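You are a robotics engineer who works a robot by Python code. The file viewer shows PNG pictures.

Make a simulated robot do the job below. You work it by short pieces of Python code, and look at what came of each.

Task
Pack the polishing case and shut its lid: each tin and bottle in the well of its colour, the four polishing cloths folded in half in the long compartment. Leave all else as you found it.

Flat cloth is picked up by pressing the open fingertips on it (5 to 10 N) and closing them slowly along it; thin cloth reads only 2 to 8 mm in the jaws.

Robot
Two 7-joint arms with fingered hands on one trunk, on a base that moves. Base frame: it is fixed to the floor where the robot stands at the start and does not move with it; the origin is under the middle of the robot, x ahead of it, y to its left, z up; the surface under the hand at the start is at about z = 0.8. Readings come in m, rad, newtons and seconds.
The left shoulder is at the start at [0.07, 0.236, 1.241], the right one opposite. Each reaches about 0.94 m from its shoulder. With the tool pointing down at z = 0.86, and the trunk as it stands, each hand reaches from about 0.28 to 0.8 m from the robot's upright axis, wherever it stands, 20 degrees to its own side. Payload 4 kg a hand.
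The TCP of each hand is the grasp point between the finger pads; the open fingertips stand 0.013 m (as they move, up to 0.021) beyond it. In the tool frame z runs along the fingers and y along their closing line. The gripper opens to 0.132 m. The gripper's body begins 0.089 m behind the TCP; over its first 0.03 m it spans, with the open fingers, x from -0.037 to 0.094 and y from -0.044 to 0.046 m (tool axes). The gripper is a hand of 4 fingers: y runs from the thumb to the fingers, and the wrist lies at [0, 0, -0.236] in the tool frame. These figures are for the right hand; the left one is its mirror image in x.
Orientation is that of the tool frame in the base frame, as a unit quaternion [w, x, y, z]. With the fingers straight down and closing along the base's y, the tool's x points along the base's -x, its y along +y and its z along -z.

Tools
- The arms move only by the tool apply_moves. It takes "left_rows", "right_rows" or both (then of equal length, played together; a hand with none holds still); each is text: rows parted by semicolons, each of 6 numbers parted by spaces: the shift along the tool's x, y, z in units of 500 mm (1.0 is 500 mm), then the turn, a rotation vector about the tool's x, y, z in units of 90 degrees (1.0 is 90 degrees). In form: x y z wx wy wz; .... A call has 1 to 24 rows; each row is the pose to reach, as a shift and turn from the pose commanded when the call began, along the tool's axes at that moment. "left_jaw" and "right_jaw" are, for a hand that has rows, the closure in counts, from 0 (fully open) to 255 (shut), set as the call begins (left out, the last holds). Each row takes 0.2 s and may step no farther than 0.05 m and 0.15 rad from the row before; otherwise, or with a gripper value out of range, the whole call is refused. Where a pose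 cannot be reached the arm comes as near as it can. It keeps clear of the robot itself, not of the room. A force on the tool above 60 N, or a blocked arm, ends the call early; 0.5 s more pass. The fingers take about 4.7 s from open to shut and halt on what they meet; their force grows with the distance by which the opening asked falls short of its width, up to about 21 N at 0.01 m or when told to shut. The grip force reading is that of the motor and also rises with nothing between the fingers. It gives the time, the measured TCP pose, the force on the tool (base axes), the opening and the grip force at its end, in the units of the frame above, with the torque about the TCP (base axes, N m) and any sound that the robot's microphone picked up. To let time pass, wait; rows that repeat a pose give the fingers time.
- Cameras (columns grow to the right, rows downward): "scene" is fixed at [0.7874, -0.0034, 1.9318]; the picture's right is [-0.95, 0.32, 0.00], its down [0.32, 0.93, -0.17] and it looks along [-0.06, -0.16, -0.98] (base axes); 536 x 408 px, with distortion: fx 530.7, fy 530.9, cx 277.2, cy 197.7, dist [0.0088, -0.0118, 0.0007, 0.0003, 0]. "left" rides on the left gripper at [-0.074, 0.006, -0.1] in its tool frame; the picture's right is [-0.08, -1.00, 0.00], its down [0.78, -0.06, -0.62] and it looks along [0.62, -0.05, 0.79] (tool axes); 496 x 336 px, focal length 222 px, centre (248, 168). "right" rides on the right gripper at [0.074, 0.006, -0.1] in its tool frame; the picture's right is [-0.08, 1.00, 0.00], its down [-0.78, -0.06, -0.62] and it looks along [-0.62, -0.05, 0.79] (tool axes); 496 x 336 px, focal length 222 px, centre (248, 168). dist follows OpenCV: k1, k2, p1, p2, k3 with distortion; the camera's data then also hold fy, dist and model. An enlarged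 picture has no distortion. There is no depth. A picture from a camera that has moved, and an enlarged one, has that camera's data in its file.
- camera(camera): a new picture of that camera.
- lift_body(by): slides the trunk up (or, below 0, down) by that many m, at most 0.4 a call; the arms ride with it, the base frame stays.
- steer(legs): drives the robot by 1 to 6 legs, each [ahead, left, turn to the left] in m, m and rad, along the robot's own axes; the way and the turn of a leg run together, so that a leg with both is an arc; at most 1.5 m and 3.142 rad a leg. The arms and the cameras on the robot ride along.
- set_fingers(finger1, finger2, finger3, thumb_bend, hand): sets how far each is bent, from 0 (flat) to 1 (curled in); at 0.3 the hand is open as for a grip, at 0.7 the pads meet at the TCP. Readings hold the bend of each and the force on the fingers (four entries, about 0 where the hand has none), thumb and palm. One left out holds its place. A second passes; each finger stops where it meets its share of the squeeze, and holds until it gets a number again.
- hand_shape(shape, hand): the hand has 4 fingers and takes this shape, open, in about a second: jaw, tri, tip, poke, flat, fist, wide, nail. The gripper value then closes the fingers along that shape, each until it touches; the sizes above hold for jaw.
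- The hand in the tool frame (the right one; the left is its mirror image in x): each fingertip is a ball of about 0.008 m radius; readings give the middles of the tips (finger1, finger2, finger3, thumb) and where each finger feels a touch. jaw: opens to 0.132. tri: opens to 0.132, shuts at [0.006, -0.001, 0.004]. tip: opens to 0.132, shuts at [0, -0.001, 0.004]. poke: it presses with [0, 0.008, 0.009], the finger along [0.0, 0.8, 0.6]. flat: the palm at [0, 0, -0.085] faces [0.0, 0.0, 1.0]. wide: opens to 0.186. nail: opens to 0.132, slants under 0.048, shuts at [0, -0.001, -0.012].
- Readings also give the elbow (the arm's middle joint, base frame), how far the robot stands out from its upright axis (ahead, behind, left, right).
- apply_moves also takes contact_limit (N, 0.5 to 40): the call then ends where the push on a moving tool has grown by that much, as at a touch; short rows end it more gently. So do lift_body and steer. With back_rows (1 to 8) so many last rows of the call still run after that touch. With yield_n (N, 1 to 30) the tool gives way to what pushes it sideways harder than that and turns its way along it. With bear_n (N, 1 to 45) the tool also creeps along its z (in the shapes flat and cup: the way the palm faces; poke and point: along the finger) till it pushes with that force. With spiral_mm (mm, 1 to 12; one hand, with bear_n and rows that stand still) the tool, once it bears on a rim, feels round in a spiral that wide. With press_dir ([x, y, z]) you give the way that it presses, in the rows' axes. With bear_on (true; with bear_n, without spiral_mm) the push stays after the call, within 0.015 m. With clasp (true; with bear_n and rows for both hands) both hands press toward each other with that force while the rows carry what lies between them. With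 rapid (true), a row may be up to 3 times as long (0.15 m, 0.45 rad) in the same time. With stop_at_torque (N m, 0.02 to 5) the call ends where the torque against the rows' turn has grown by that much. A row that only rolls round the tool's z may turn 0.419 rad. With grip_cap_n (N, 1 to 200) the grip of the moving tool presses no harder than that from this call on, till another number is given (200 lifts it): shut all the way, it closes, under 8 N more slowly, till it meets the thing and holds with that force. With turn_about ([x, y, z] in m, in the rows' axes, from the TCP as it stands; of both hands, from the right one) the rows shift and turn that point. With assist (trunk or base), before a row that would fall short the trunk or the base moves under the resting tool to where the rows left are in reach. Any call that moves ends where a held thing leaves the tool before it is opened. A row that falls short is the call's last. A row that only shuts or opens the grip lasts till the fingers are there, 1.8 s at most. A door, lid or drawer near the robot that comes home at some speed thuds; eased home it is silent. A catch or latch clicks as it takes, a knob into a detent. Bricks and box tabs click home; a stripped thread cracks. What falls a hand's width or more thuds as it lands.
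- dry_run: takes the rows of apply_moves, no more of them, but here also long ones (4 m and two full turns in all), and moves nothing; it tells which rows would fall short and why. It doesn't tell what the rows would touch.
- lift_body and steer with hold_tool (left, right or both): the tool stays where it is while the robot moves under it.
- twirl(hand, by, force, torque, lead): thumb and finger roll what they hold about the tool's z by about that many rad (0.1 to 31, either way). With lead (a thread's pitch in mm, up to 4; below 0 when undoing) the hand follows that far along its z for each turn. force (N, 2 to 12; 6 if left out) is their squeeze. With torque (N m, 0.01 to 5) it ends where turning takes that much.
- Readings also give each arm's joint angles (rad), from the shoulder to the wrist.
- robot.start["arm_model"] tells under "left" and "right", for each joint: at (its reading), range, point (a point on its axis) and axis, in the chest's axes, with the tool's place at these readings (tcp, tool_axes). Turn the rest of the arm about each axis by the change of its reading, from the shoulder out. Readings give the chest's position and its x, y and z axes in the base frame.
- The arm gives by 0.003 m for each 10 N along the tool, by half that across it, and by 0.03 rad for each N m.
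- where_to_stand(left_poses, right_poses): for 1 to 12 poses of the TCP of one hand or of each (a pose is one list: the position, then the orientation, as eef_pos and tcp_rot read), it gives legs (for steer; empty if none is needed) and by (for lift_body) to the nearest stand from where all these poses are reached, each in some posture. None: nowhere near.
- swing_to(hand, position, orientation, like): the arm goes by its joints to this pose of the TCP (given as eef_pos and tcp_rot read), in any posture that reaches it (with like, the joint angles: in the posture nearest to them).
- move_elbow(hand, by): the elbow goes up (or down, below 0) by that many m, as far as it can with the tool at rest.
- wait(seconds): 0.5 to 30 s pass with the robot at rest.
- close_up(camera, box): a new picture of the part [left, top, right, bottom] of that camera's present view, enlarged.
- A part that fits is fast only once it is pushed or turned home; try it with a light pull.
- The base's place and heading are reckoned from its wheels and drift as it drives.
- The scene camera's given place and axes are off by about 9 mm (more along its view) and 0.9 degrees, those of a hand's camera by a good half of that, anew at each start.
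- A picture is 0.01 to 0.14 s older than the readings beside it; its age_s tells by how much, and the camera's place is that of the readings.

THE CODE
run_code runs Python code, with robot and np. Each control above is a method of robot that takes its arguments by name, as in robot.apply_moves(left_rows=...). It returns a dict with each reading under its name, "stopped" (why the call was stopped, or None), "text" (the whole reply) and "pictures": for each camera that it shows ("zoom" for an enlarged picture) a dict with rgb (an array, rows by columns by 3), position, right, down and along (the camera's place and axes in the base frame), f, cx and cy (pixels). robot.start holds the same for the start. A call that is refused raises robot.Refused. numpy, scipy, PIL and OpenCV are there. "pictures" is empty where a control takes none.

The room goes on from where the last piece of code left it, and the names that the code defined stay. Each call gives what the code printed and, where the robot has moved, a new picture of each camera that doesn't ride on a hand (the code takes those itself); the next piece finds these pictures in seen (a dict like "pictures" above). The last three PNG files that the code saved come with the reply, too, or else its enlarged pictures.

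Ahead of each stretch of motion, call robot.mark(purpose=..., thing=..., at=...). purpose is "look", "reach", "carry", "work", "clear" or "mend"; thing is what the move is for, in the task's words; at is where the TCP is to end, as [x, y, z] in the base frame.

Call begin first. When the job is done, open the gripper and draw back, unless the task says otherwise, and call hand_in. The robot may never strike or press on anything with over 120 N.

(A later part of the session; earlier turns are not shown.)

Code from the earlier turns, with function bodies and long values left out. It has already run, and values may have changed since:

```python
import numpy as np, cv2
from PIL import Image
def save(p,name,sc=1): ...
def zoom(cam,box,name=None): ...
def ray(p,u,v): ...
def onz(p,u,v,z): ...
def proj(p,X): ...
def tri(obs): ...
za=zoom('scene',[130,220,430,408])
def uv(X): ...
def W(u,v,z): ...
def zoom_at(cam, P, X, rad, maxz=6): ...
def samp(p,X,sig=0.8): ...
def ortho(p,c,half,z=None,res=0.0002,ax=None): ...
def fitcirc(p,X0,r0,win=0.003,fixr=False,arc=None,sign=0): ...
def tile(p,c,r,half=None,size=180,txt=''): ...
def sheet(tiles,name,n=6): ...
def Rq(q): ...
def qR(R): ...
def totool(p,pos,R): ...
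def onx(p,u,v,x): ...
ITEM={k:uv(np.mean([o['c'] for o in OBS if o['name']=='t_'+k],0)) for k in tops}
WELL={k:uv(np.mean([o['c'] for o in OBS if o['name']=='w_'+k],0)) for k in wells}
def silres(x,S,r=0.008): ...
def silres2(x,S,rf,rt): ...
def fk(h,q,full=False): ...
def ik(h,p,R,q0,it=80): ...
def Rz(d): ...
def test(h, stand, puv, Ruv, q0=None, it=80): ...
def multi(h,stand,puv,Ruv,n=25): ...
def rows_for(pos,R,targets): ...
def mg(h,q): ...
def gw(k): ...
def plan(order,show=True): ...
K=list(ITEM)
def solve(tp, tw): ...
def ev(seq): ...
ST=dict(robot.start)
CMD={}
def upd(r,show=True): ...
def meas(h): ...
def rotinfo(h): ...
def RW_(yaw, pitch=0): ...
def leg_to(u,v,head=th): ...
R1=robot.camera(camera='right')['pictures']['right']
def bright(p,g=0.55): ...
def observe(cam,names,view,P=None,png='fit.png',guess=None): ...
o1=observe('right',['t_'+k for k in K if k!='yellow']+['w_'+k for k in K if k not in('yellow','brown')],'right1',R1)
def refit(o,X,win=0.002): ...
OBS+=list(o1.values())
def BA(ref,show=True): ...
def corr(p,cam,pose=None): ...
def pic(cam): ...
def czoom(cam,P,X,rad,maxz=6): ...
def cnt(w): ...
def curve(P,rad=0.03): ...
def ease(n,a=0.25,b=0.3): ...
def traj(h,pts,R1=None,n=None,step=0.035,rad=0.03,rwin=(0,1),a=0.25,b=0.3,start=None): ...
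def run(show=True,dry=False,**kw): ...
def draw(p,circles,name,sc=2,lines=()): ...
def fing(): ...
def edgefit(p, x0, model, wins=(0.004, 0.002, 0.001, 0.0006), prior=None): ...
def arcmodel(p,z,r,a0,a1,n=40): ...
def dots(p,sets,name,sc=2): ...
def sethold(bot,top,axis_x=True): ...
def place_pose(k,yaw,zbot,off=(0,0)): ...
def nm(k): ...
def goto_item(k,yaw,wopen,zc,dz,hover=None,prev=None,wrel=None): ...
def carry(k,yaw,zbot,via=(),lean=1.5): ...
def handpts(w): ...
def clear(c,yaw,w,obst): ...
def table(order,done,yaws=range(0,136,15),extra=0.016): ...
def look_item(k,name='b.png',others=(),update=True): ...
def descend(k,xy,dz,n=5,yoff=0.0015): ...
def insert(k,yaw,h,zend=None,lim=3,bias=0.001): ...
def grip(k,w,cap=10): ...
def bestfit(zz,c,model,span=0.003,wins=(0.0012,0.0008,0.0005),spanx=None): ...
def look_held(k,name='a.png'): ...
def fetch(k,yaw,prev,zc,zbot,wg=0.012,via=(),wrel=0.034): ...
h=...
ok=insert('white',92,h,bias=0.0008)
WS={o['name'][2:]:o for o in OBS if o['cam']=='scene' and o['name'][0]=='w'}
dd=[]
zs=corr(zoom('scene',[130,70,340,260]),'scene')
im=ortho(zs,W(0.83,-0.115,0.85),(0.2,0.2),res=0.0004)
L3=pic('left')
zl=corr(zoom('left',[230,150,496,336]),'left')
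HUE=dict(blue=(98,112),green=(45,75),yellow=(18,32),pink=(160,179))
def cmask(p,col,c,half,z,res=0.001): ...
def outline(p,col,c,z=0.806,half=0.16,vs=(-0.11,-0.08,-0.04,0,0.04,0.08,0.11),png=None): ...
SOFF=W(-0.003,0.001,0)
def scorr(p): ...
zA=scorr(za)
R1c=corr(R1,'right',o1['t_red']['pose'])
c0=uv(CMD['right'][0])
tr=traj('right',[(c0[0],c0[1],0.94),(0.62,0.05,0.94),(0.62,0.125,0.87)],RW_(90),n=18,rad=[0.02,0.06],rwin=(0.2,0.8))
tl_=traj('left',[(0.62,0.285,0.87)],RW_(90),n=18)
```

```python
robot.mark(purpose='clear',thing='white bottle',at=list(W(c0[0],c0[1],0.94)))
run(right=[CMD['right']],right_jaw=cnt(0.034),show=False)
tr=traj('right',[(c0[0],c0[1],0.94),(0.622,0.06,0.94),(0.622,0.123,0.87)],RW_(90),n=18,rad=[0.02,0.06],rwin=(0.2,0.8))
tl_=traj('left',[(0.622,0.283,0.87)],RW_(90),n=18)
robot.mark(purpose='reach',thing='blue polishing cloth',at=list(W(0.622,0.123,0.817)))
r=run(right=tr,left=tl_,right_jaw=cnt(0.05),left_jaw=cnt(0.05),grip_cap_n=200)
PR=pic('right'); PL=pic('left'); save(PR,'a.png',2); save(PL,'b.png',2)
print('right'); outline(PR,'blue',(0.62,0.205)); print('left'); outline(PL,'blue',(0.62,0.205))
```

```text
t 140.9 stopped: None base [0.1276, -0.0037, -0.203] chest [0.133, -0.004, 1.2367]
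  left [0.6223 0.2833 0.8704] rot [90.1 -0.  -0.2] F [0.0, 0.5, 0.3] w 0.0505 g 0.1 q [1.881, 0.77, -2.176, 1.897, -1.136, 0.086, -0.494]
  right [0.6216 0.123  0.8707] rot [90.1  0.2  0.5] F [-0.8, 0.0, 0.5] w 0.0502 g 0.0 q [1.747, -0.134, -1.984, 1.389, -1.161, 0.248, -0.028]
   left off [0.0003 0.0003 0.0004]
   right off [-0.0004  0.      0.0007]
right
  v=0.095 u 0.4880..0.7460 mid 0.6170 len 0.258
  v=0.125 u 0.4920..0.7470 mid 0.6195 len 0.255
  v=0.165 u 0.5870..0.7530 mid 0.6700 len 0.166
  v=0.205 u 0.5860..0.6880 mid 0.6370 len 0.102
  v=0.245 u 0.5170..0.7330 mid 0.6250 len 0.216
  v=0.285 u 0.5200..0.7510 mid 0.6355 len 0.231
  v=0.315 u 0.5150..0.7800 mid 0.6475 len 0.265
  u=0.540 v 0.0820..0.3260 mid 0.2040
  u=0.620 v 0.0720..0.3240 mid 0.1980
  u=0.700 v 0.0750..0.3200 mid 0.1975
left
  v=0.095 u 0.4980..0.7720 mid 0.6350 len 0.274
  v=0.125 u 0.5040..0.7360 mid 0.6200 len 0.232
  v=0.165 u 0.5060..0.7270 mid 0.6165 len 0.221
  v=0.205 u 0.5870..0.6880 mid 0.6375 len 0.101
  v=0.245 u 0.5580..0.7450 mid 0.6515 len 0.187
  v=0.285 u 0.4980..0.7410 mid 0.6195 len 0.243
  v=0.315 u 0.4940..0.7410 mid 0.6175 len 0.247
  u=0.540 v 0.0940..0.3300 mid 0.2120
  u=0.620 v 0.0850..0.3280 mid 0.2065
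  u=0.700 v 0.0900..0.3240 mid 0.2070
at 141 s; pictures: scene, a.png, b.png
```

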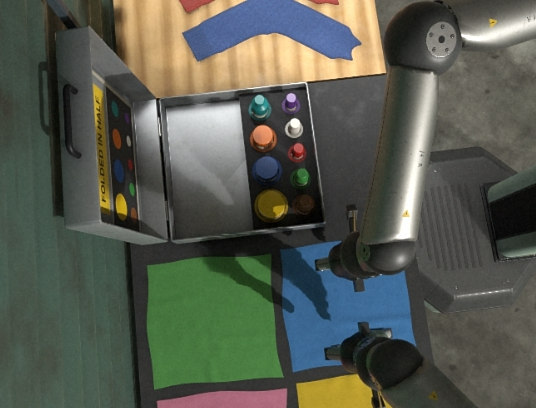

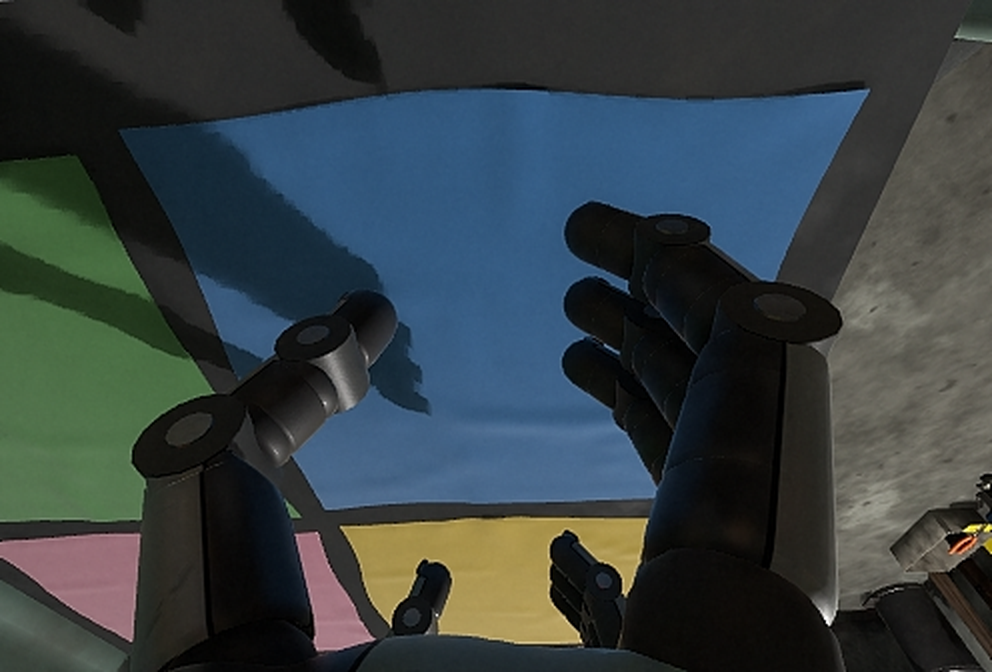

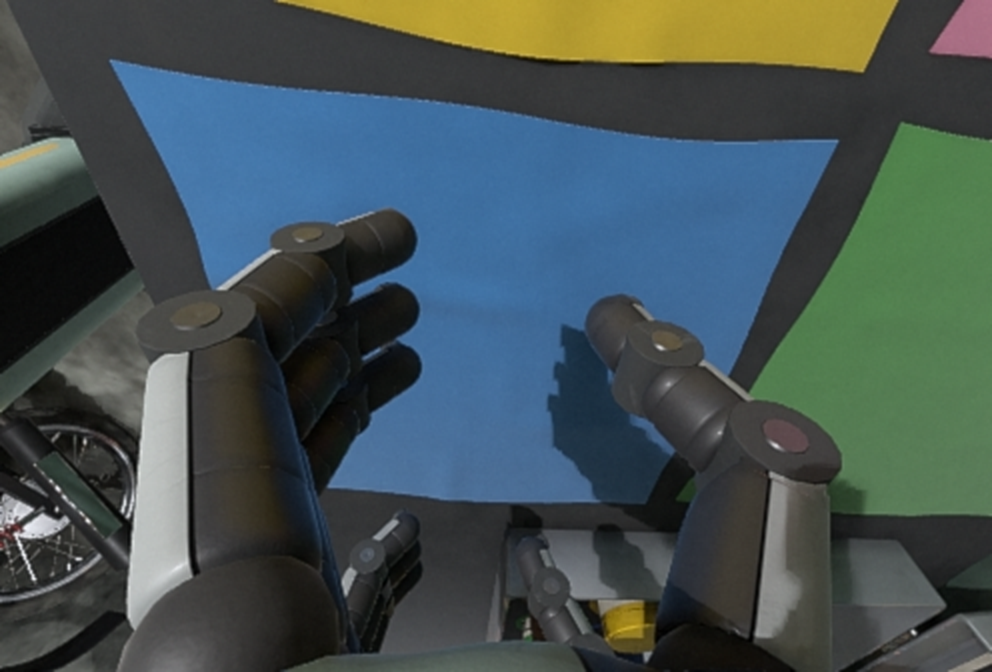

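```python
def both(): 
    for h_ in('left','right'): print('  ',h_,uv(ST[h_+'_eef_pos']),'F',ST[h_+'_ft_force'],'w',ST[h_+'_width'],'g',ST[h_+'_grasp_force'],'ff',ST[h_+'_finger forces'])
r=run(right=traj('right',[(0.619,0.123,0.821)],n=5),left=traj('left',[(0.619,0.283,0.816)],n=5),show=False); both()
robot.mark(purpose='work',thing='blue polishing cloth',at=list(W(0.619,0.123,0.816)))
r=run(right=[CMD['right']]*5,left=[CMD['left']]*5,bear_n=7,show=False); both(); print(r['stopped'],r['clock'])
print(r['text'][-700:])
```

```text
left [0.6192 0.2826 0.8165] F [0.1, 0.3, -0.1] w 0.0505 g 0.1 ff [0.1, 0.1, 0.0, 0.0, 0.1, 0.0]
   right [0.6187 0.1231 0.8216] F [-0.7, 0.0, 0.4] w 0.0502 g 0.0 ff [0.1, 0.0, 0.0, 0.0, 0.1, 0.1]
   left [0.6195 0.2826 0.8116] F [0.7, 2.2, 8.4] w 0.0504 g 0.0 ff [0.1, 0.0, 0.1, 0.1, 0.1, 0.1]
   right [0.6183 0.1233 0.8185] F [-1.2, -0.8, 8.5] w 0.0502 g 0.0 ff [0.0, 0.0, 0.0, 0.0, 0.1, 0.0]
None 143.9
[0.55, 0.55, 0.55, 0.55]
right_finger forces: [0.0, 0.0, 0.0, 0.0, 0.1, 0.0]
right_fingertips: [[0.0227, 0.0332, 0.0046], [0.0, 0.0327, 0.0046], [-0.023, 0.0328, 0.0052], [-0.0007, -0.0337, 0.0042]]
right_joint angles: [1.649, -0.162, -2.044, 1.332, -1.107, 0.182, -0.047]
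right_elbow: [0.4969, -0.236, 1.2491]
left joints allow a turn about the tool's z of: [2.443, -3.665]
right joints allow a turn about the tool's z of: [3.142, -2.443]
trunk travel left (down, up): [-0.717, 0.223]
robot x, y, heading: [0.1276, -0.0037, -0.203]
stands out: [0.57, 0.29, 0.53, 0.3]
chest position: [0.1314, -0.0044, 1.237]
chest axes: [[0.9792, -0.2028, -0.0027], [0.2028, 0.9792, -0.0011], [0.0028, 0.0005, 1.0]]
at 144 s; pictures: scene
```

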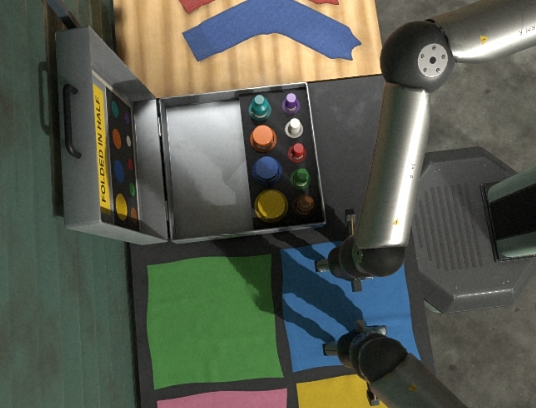

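```python
r=run(right=[CMD['right']]*12,left=[CMD['left']]*12,bear_n=7,right_jaw=255,left_jaw=255,show=False); both(); print(r['stopped'],r['clock'])
print(r['right_fingertips'],r['left_fingertips'])
PR=pic('right'); PL=pic('left'); save(PR,'a.png',2); save(PL,'b.png',2)
```

```text
left [0.619  0.2826 0.8116] F [-1.4, 1.3, 5.6] w 0.0 g 0.1 ff [0.0, 0.1, 0.1, 0.0, 0.0, 0.1]
   right [0.6186 0.1237 0.818 ] F [-0.9, -0.6, 5.1] w 0.0031 g 20.5 ff [0.0, 0.1, 0.1, 0.0, 0.0, 0.0]
stopped in row 1 (left hand): the held thing left the tool; the commanded pose is now the measured one 148.1
[[0.0233, -0.0036, 0.0002], [0.0004, 0.0051, 0.0046], [-0.0241, -0.01, 0.0007], [-0.0007, -0.0064, -0.0013]] [[-0.0231, 0.0142, 0.0048], [-0.0007, 0.0209, 0.0052], [0.0231, 0.0061, 0.0045], [-0.0004, -0.0006, 0.003]]
at 148 s; pictures: scene, a.png, b.png
```

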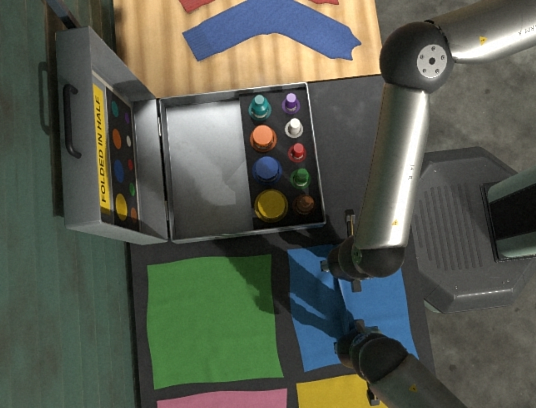

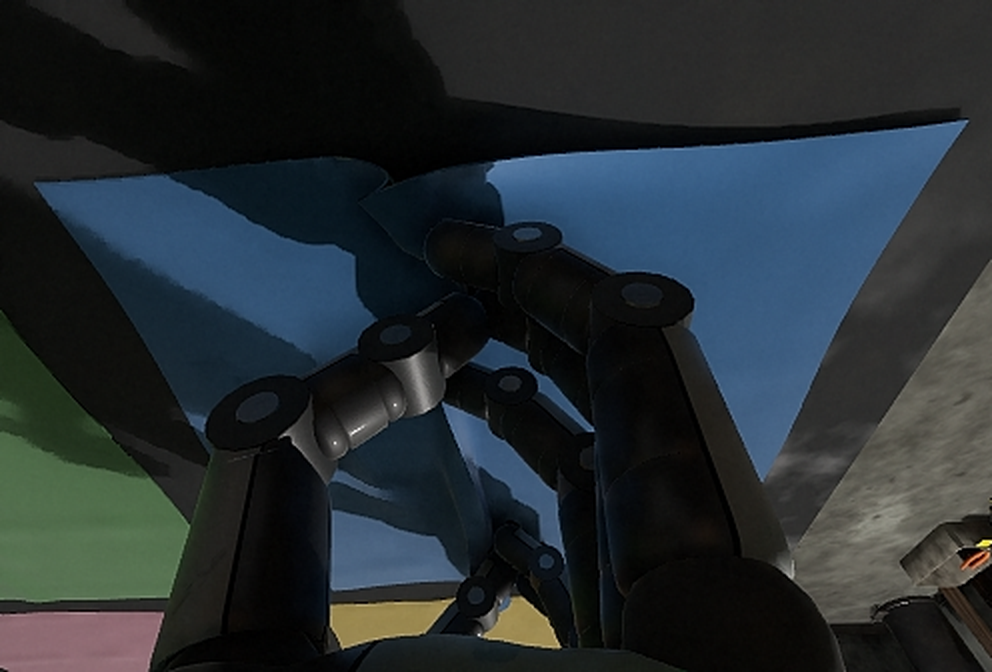

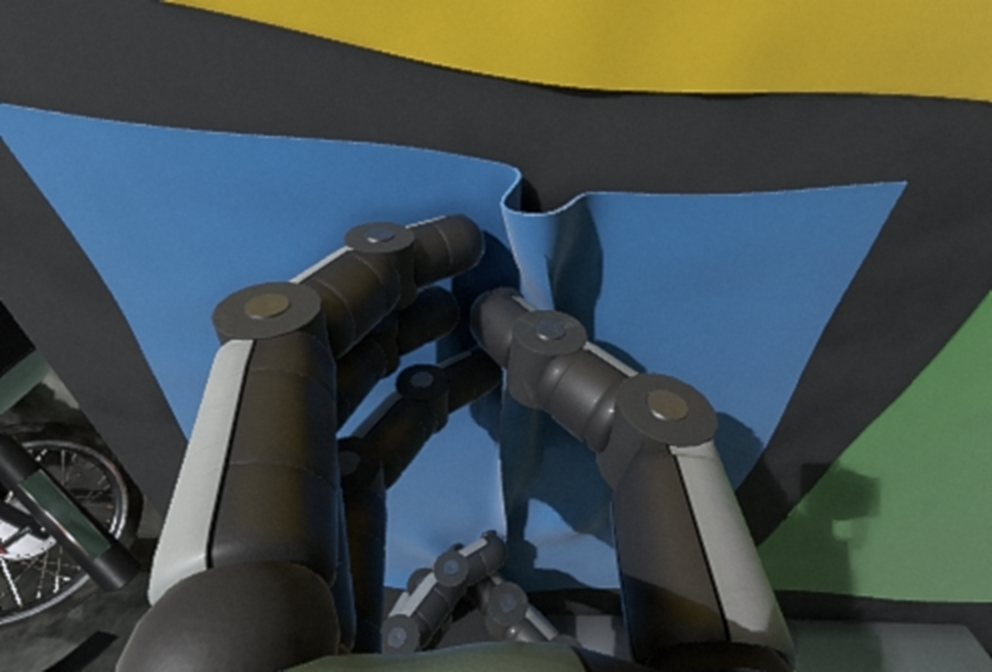

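```python
save(bright(zoom('left',[180,60,330,220]),0.6),'a.png',2); save(bright(zoom('right',[160,65,310,225]),0.45),'b.png',2)
save(bright(zoom('right',[195,235,305,325]),0.5),'c.png',2)
print(r['text'])
```

```text
clock: 148.1
left_eef_pos: [0.6642, 0.1477, 0.8116]
left_tcp_rot: [-0.001, -0.63, 0.777, 0.001]
left_ft_force: [-1.4, 1.3, 5.6]
left_torque: [0.03, 0.18, -0.01]
left_width: 0.0
left_grasp_force: 0.1
left_shape: jaw
left_bend: [0.66, 0.62, 0.71, 0.7]
left_finger forces: [0.0, 0.1, 0.1, 0.0, 0.0, 0.1]
left_fingertips: [[-0.0231, 0.0142, 0.0048], [-0.0007, 0.0209, 0.0052], [0.0231, 0.0061, 0.0045], [-0.0004, -0.0006, 0.003]]
left_joint angles: [1.749, 0.742, -2.196, 1.831, -1.052, 0.003, -0.527]
left_elbow: [0.5549, 0.3678, 1.267]
right_eef_pos: [0.6308, -0.0076, 0.818]
right_tcp_rot: [0.001, -0.629, 0.777, 0.002]
right_ft_force: [-0.9, -0.6, 5.1]
right_torque: [-0.03, -0.12, 0.01]
right_width: 0.0031
right_grasp_force: 20.5
right_shape: jaw
right_bend: [0.76, 0.71, 0.78, 0.68]
right_finger forces: [0.0, 0.1, 0.1, 0.0, 0.0, 0.0]
right_fingertips: [[0.0233, -0.0036, 0.0002], [0.0004, 0.0051, 0.0046], [-0.0241, -0.01, 0.0007], [-0.0007, -0.0064, -0.0013]]
right_joint angles: [1.648, -0.164, -2.042, 1.326, -1.11, 0.187, -0.049]
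right_elbow: [0.4969, -0.236, 1.2491]
left joints allow a turn about the tool's z of: [2.443, -3.665]
right joints allow a turn about the tool's z of: [3.142, -2.443]
trunk travel left (down, up): [-0.717, 0.223]
robot x, y, heading: [0.1276, -0.0037, -0.203]
stands out: [0.55, 0.29, 0.54, 0.3]
chest position: [0.1317, -0.0043, 1.2369]
chest axes: [[0.9792, -0.2027, -0.0029], [0.2027, 0.9792, -0.0012], [0.0031, 0.0006, 1.0]]
stopped in row 1 (left hand): the held thing left the tool; the commanded pose is now the measured one
at 148 s; pictures: a.png, b.png, c.png
```

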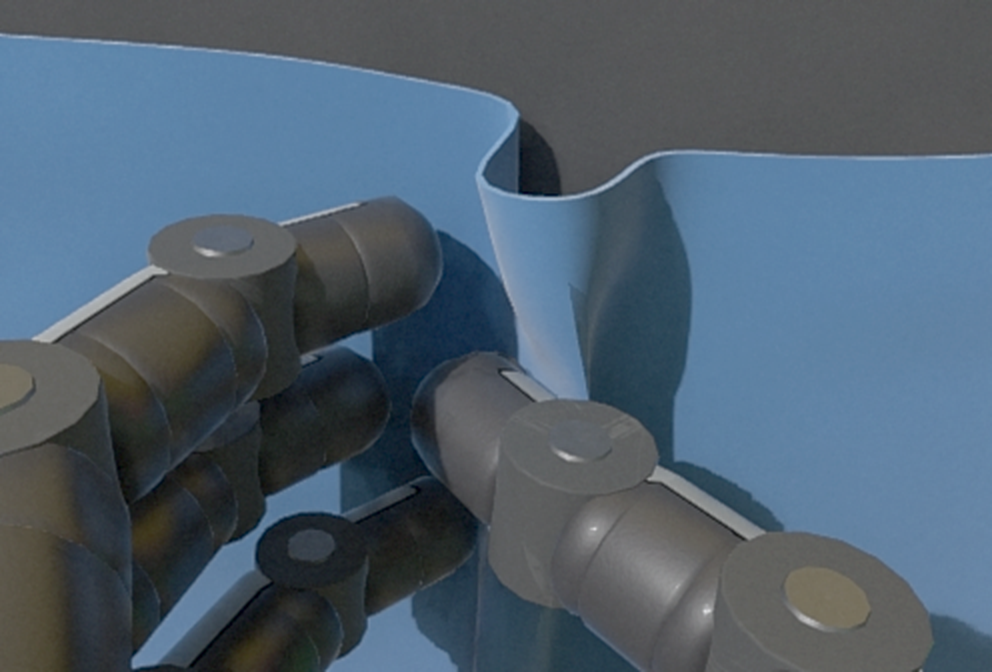

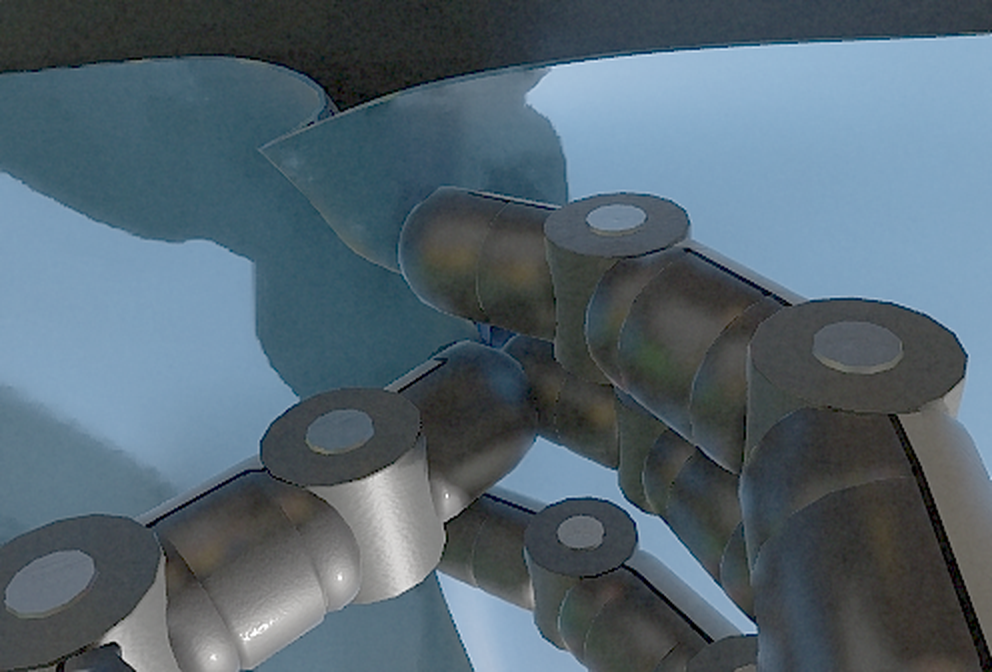

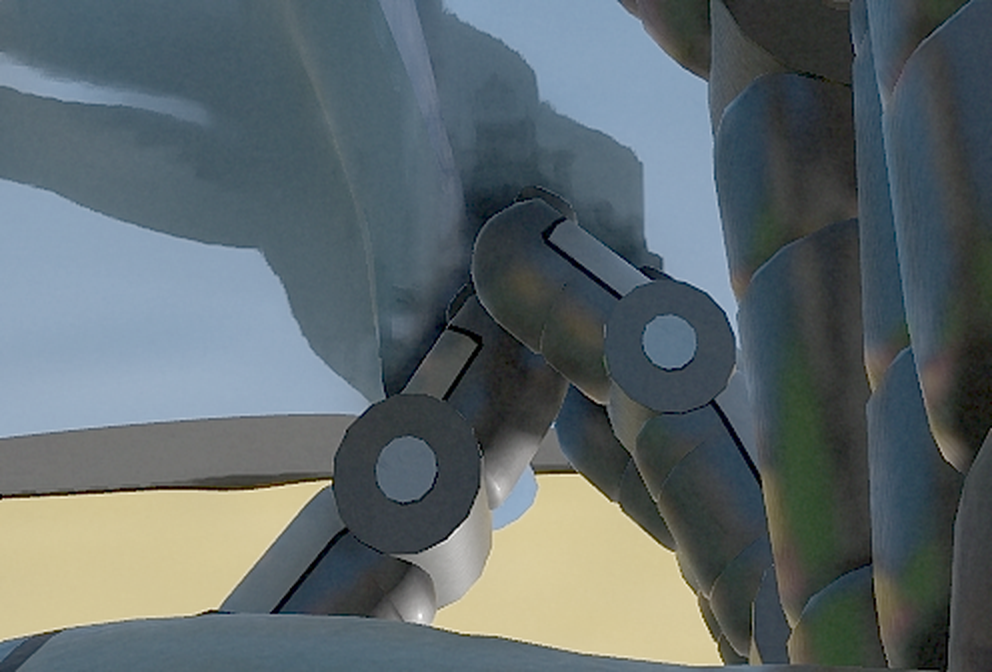

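```python
CMD['right']=(meas('right')[0],RW_(90)); CMD['left']=(meas('left')[0],RW_(90))
robot.mark(purpose='mend',thing='blue polishing cloth',at=list(W(0.622,0.283,0.835)))
tr=traj('right',[(0.6186,0.1237,0.838)],n=5); tl_=traj('left',[(0.622,0.283,0.835)],n=5)
r=run(right=tr+[tr[-1]]*4,left=tl_+[tl_[-1]]*4,left_jaw=cnt(0.06),show=False); both(); print(r['stopped'],r['clock'])
print(r['right_fingertips'],r['left_fingertips'])
save(bright(pic('right'),0.6),'a.png',2); save(bright(pic('left'),0.8),'b.png',2)
```

```text
left [0.6225 0.283  0.8329] F [0.3, 0.4, -0.3] w 0.0596 g 0.1 ff [0.1, 0.0, 0.1, 0.0, 0.0, 0.0]
   right [0.6184 0.1232 0.8361] F [-0.8, 0.1, 0.1] w 0.0011 g 21.3 ff [0.0, 0.0, 0.0, 0.1, 0.0, 0.0]
None 150.1
[[0.0232, -0.0061, 0.0008], [0.0006, 0.0043, 0.0053], [-0.0227, -0.0102, -0.0001], [0.0001, -0.0051, -0.0023]] [[-0.0226, 0.038, 0.0049], [-0.0002, 0.0375, 0.0047], [0.0235, 0.0383, 0.0045], [0.0009, -0.0399, 0.0023]]
at 150 s; pictures: scene, a.png, b.png
```

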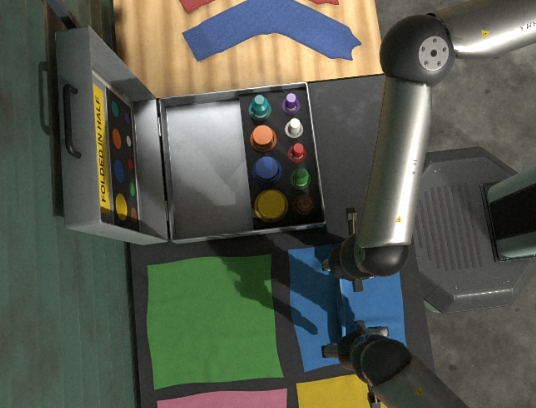

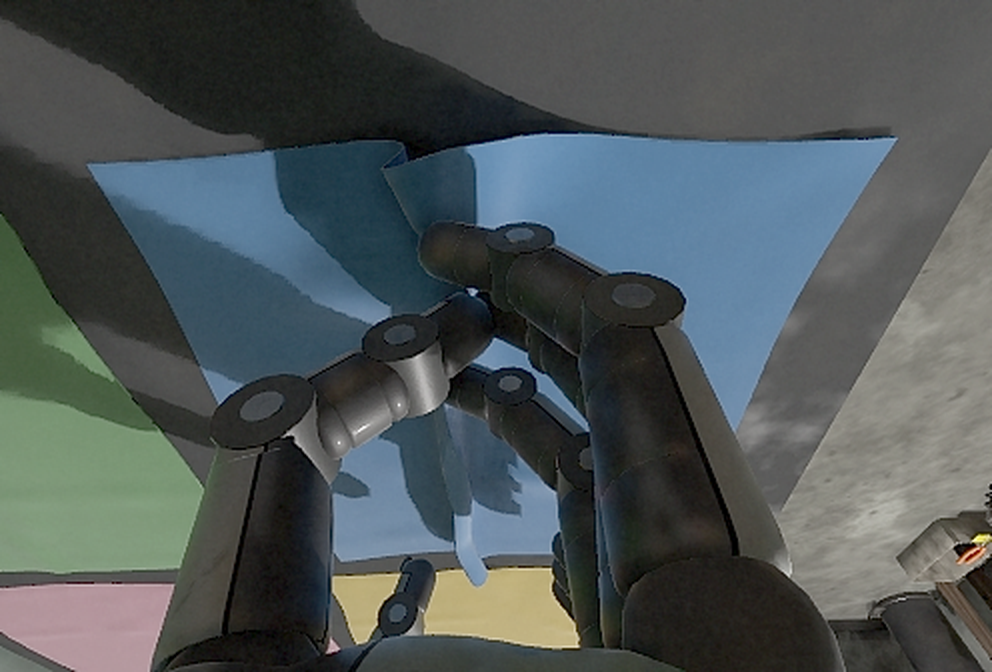

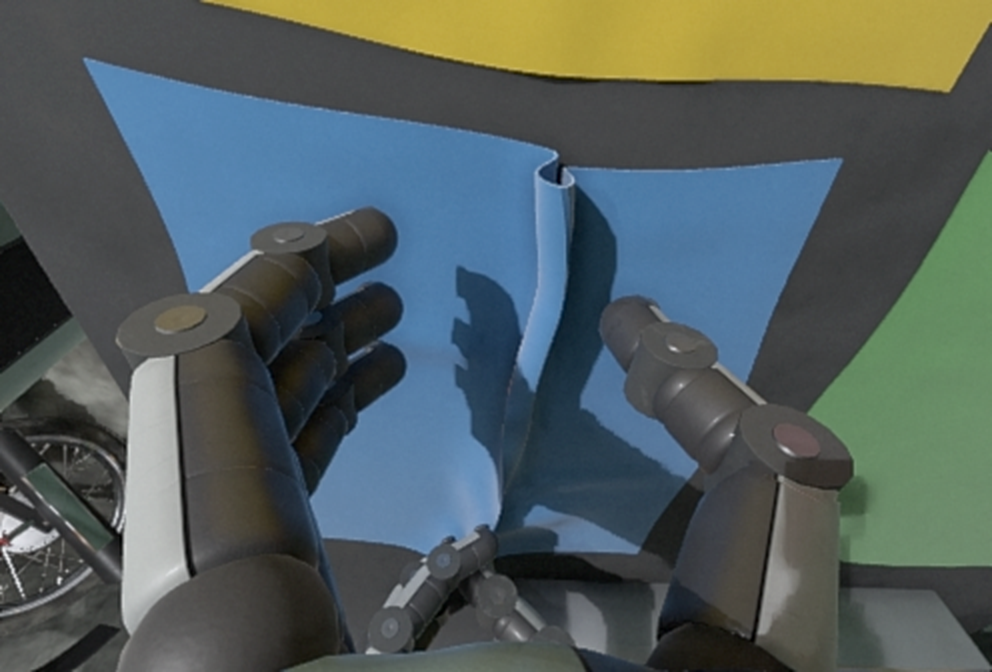

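```python
PL=pic('left'); PR=pic('right')
for n,(a,b) in dict(near=(85,60),base_n=(557,153),base_f=(563,166),far=(842,160),near2=(188,262),far2=(750,345)).items(): print('L',n,uv(onz(PL,a/2,b/2,0.797)))
for n,(a,b) in dict(far=(88,164),base=(405,143),base2=(440,152),near=(897,138),nearL=(640,530),farL=(335,563)).items(): print('R',n,uv(onz(PR,a/2,b/2,0.804)))
print('ridge top',tri([(PL,555/2,183/2),(PR,480/2,582/2)]))
zz=corr(zoom('left',[230,60,330,160]),'left'); save(bright(zz,0.7),'a.png',2)
zs=scorr(zoom('scene',[260,220,440,390])); im=outline(zs,'blue',(0.62,0.205),png='b.png')
```

```text
L near [0.5065 0.3368 0.797 ]
L base_n [0.6363 0.3227 0.797 ]
L base_f [0.6387 0.3191 0.797 ]
L far [0.7233 0.3273 0.797 ]
L near2 [0.5128 0.2765 0.797 ]
L far2 [0.7264 0.2546 0.797 ]
R far [0.7316 0.079  0.804 ]
R base [0.6353 0.0805 0.804 ]
R base2 [0.6255 0.0838 0.804 ]
R near [0.4928 0.0901 0.804 ]
R nearL [0.5408 0.3047 0.804 ]
R farL [0.7328 0.3313 0.804 ]
ridge top (array([0.688 , 0.183 , 0.8225]), [0.0019, 0.0019])
  v=0.095 u 0.6480..0.7330 mid 0.6905 len 0.085
  v=0.125 u 0.6660..0.7340 mid 0.7000 len 0.068
  v=0.165 u 0.5060..0.7390 mid 0.6225 len 0.233
  v=0.205 u 0.5070..0.7420 mid 0.6245 len 0.235
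  v=0.245 u 0.5110..0.7390 mid 0.6250 len 0.228
  v=0.285 u 0.5140..0.7330 mid 0.6235 len 0.219
  v=0.315 u 0.6570..0.7310 mid 0.6940 len 0.074
  u=0.540 v 0.1600..0.2890 mid 0.2245
  u=0.620 v 0.1470..0.2930 mid 0.2200
  u=0.700 v 0.0800..0.3260 mid 0.2030
at 150 s; pictures: a.png, b.png
```

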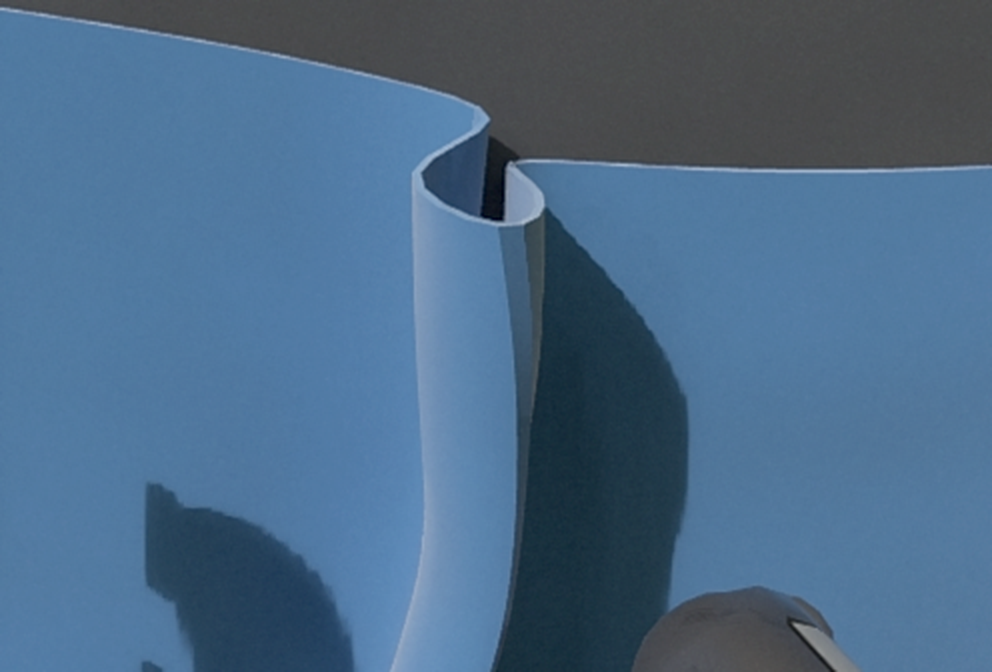

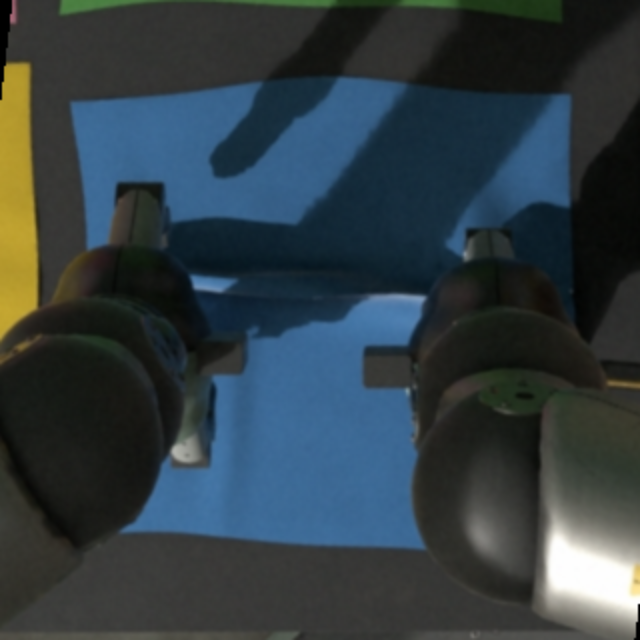

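```python
CMD['left']=(meas('left')[0],RW_(90)); T0L=np.array(ST['left_torque']); F0L=np.array(ST['left_ft_force'])
robot.mark(purpose='mend',thing='blue polishing cloth',at=list(W(0.619,0.283,0.812)))
r=run(left=traj('left',[(0.619,0.283,0.814)],RW_(90,-1.5),n=3),show=False)
r=run(left=[CMD['left']]*4,bear_n=6,show=False); both()
print('dT',uv(np.array(r['left_torque'])-T0L),'dF',uv(np.array(r['left_ft_force'])-F0L),r['left_fingertips'])
save(bright(zoom('left',[150,60,350,220]),0.7),'a.png',2)
```

```text
left [0.6188 0.283  0.811 ] F [-0.2, 1.2, 7.2] w 0.0596 g 0.2 ff [0.0, 0.0, 0.1, 0.0, 4.5, 0.0]
   right [0.6181 0.1231 0.8362] F [-0.8, -0.1, 0.1] w 0.0011 g 21.0 ff [0.0, 0.1, 0.0, 0.0, 0.1, 0.1]
dT [ 0.0528 -0.1523  0.02  ] dF [-0.6554  0.6786  7.5   ] [[-0.0226, 0.038, 0.0049], [-0.0002, 0.0375, 0.0047], [0.0235, 0.0383, 0.0045], [-0.0008, -0.039, 0.0028]]
at 152 s; pictures: scene, a.png
```

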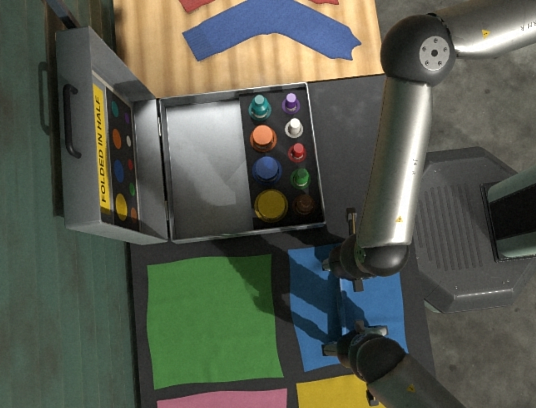

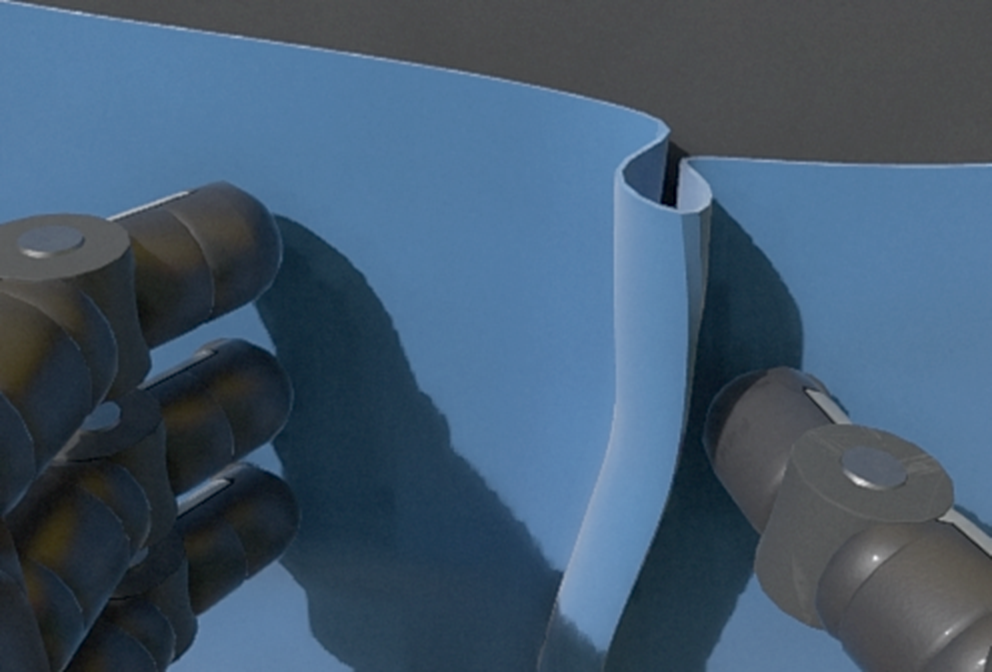

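```python
robot.mark(purpose='work',thing='blue polishing cloth',at=list(W(0.619,0.283,0.811)))
r=run(left=[CMD['left']]*4,bear_n=6,left_jaw=255,show=False); both(); print(r['stopped'],r['clock'],r['left_fingertips'])
save(bright(zoom('left',[150,60,350,220]),0.7),'a.png',2); save(bright(pic('left'),0.8),'b.png',2)
```

```text
left [0.6198 0.2822 0.8125] F [0.7, 0.4, 0.4] w 0.0016 g 0.1 ff [0.1, 0.0, 0.0, 0.0, 0.4, 0.0]
   right [0.6187 0.1232 0.8358] F [-0.7, -0.1, 0.3] w 0.0018 g 21.0 ff [0.1, 0.0, 0.1, 0.0, 0.0, 0.0]
stopped in row 1 (right hand): the held thing left the tool; the commanded pose is now the measured one 155.2 [[-0.0237, 0.0022, 0.0058], [-0.0004, 0.003, 0.0053], [0.0235, 0.0058, 0.0046], [-0.0007, -0.0164, 0.0042]]
at 156 s; pictures: scene, a.png, b.png
```

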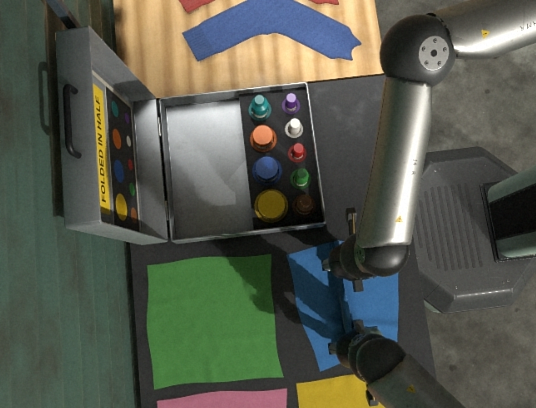

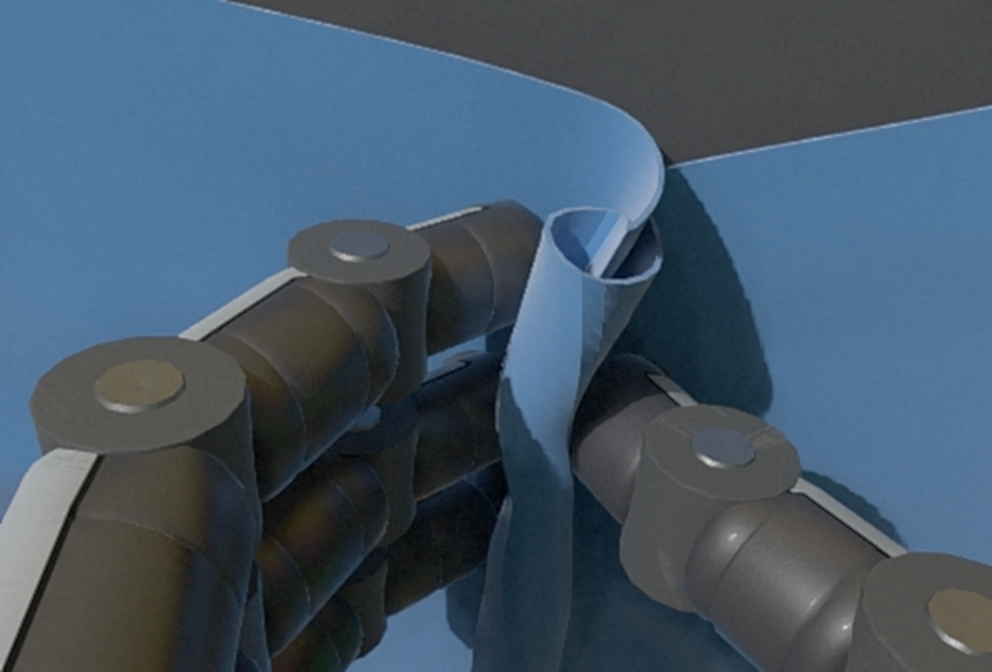

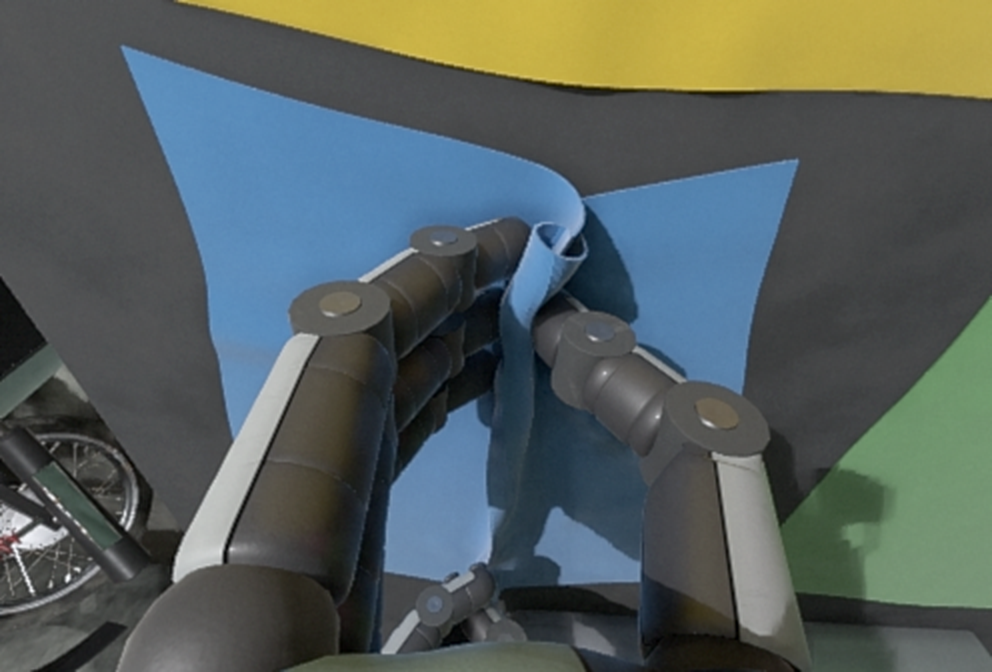

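```python
save(bright(pic('right'),0.55),'a.png',2); save(bright(zoom('left',[185,255,295,335]),0.7),'b.png',2); save(bright(zoom('right',[180,90,300,210]),0.45),'c.png',2)
print(ST['right_fingertips'],ST['right_bend'],ST['left_bend'])
```

```text
[[0.0232, -0.0061, 0.0008], [0.0006, 0.0043, 0.0053], [-0.0226, -0.0079, -0.0002], [0.0001, -0.0051, -0.0023]] [0.76, 0.71, 0.77, 0.68] [0.72, 0.71, 0.71, 0.66]
at 156 s; pictures: a.png, b.png, c.png
```

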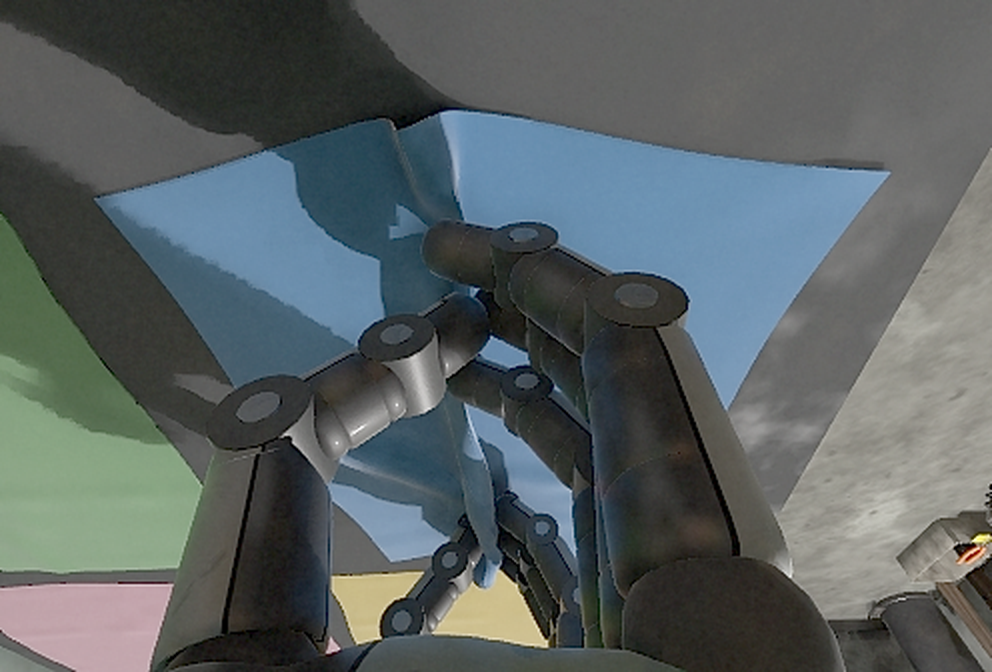

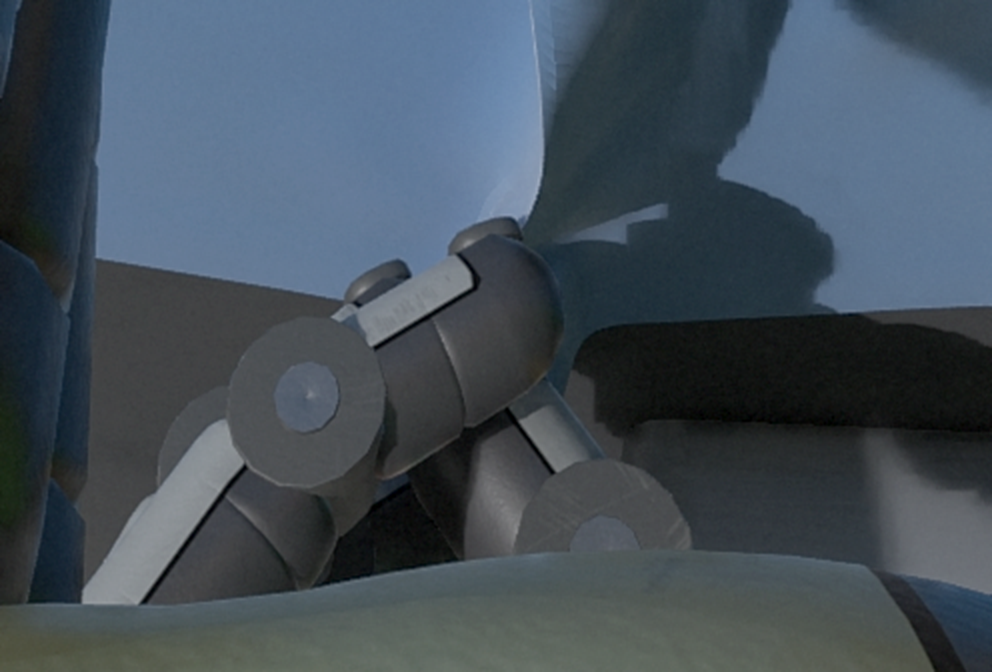

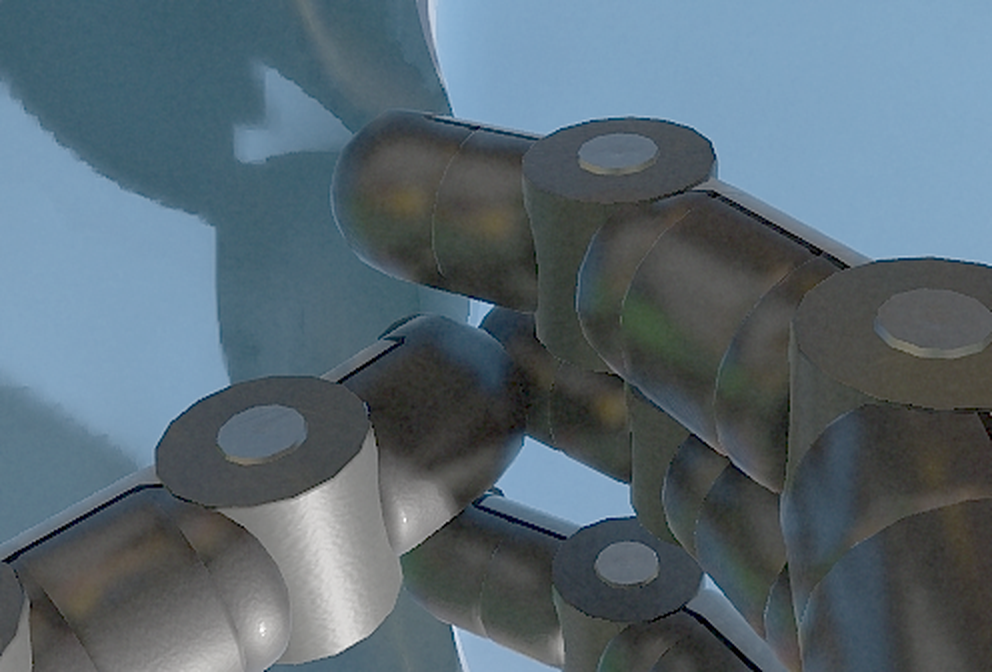

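```python
PR=pic('right'); PL=pic('left')
print('right'); imr=outline(PR,'blue',(0.62,0.205),z=0.804,vs=(-0.11,-0.095,-0.08,-0.065))
print('left'); iml=outline(PL,'blue',(0.62,0.205),z=0.797,vs=(0.04,0.06,0.08,0.1))
zs=scorr(zoom('scene',[260,220,440,390])); print('scene'); ims=outline(zs,'blue',(0.62,0.205),vs=(-0.08,-0.04,0,0.04,0.08))
Image.fromarray(cv2.resize(np.hstack([bright(dict(rgb=i_),0.6)['rgb'] for i_ in(imr,iml,ims)]),None,fx=1.7,fy=1.7)).save('a.png')
```

```text
right
  v=0.095 u 0.5180..0.7360 mid 0.6270 len 0.218
  v=0.110 u 0.4940..0.7330 mid 0.6135 len 0.239
  v=0.125 u 0.4990..0.7310 mid 0.6150 len 0.232
  v=0.140 u 0.5030..0.7290 mid 0.6160 len 0.226
  u=0.540 v 0.0920..0.1600 mid 0.1260
  u=0.620 v 0.0730..0.2410 mid 0.1570
  u=0.700 v 0.0830..0.3160 mid 0.1995
left
  v=0.245 u 0.5180..0.6340 mid 0.5760 len 0.116
  v=0.265 u 0.5210..0.7070 mid 0.6140 len 0.186
  v=0.285 u 0.5260..0.7010 mid 0.6135 len 0.175
  v=0.305 u 0.5270..0.6970 mid 0.6120 len 0.170
  u=0.540 v 0.2490..0.3400 mid 0.2945
  u=0.620 v 0.0970..0.3260 mid 0.2115
  u=0.700 v 0.0850..0.2900 mid 0.1875
scene
  v=0.125 u 0.6660..0.7320 mid 0.6990 len 0.066
  v=0.165 u 0.5100..0.7290 mid 0.6195 len 0.219
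  v=0.205 u 0.5150..0.7280 mid 0.6215 len 0.213
  v=0.245 u 0.5220..0.7200 mid 0.6210 len 0.198
  v=0.285 u 0.5300..0.7070 mid 0.6185 len 0.177
  u=0.540 v 0.1590..0.2900 mid 0.2245
  u=0.620 v 0.0720..0.2880 mid 0.1800
  u=0.700 v 0.0840..0.3250 mid 0.2045
at 156 s; pictures: a.png
```

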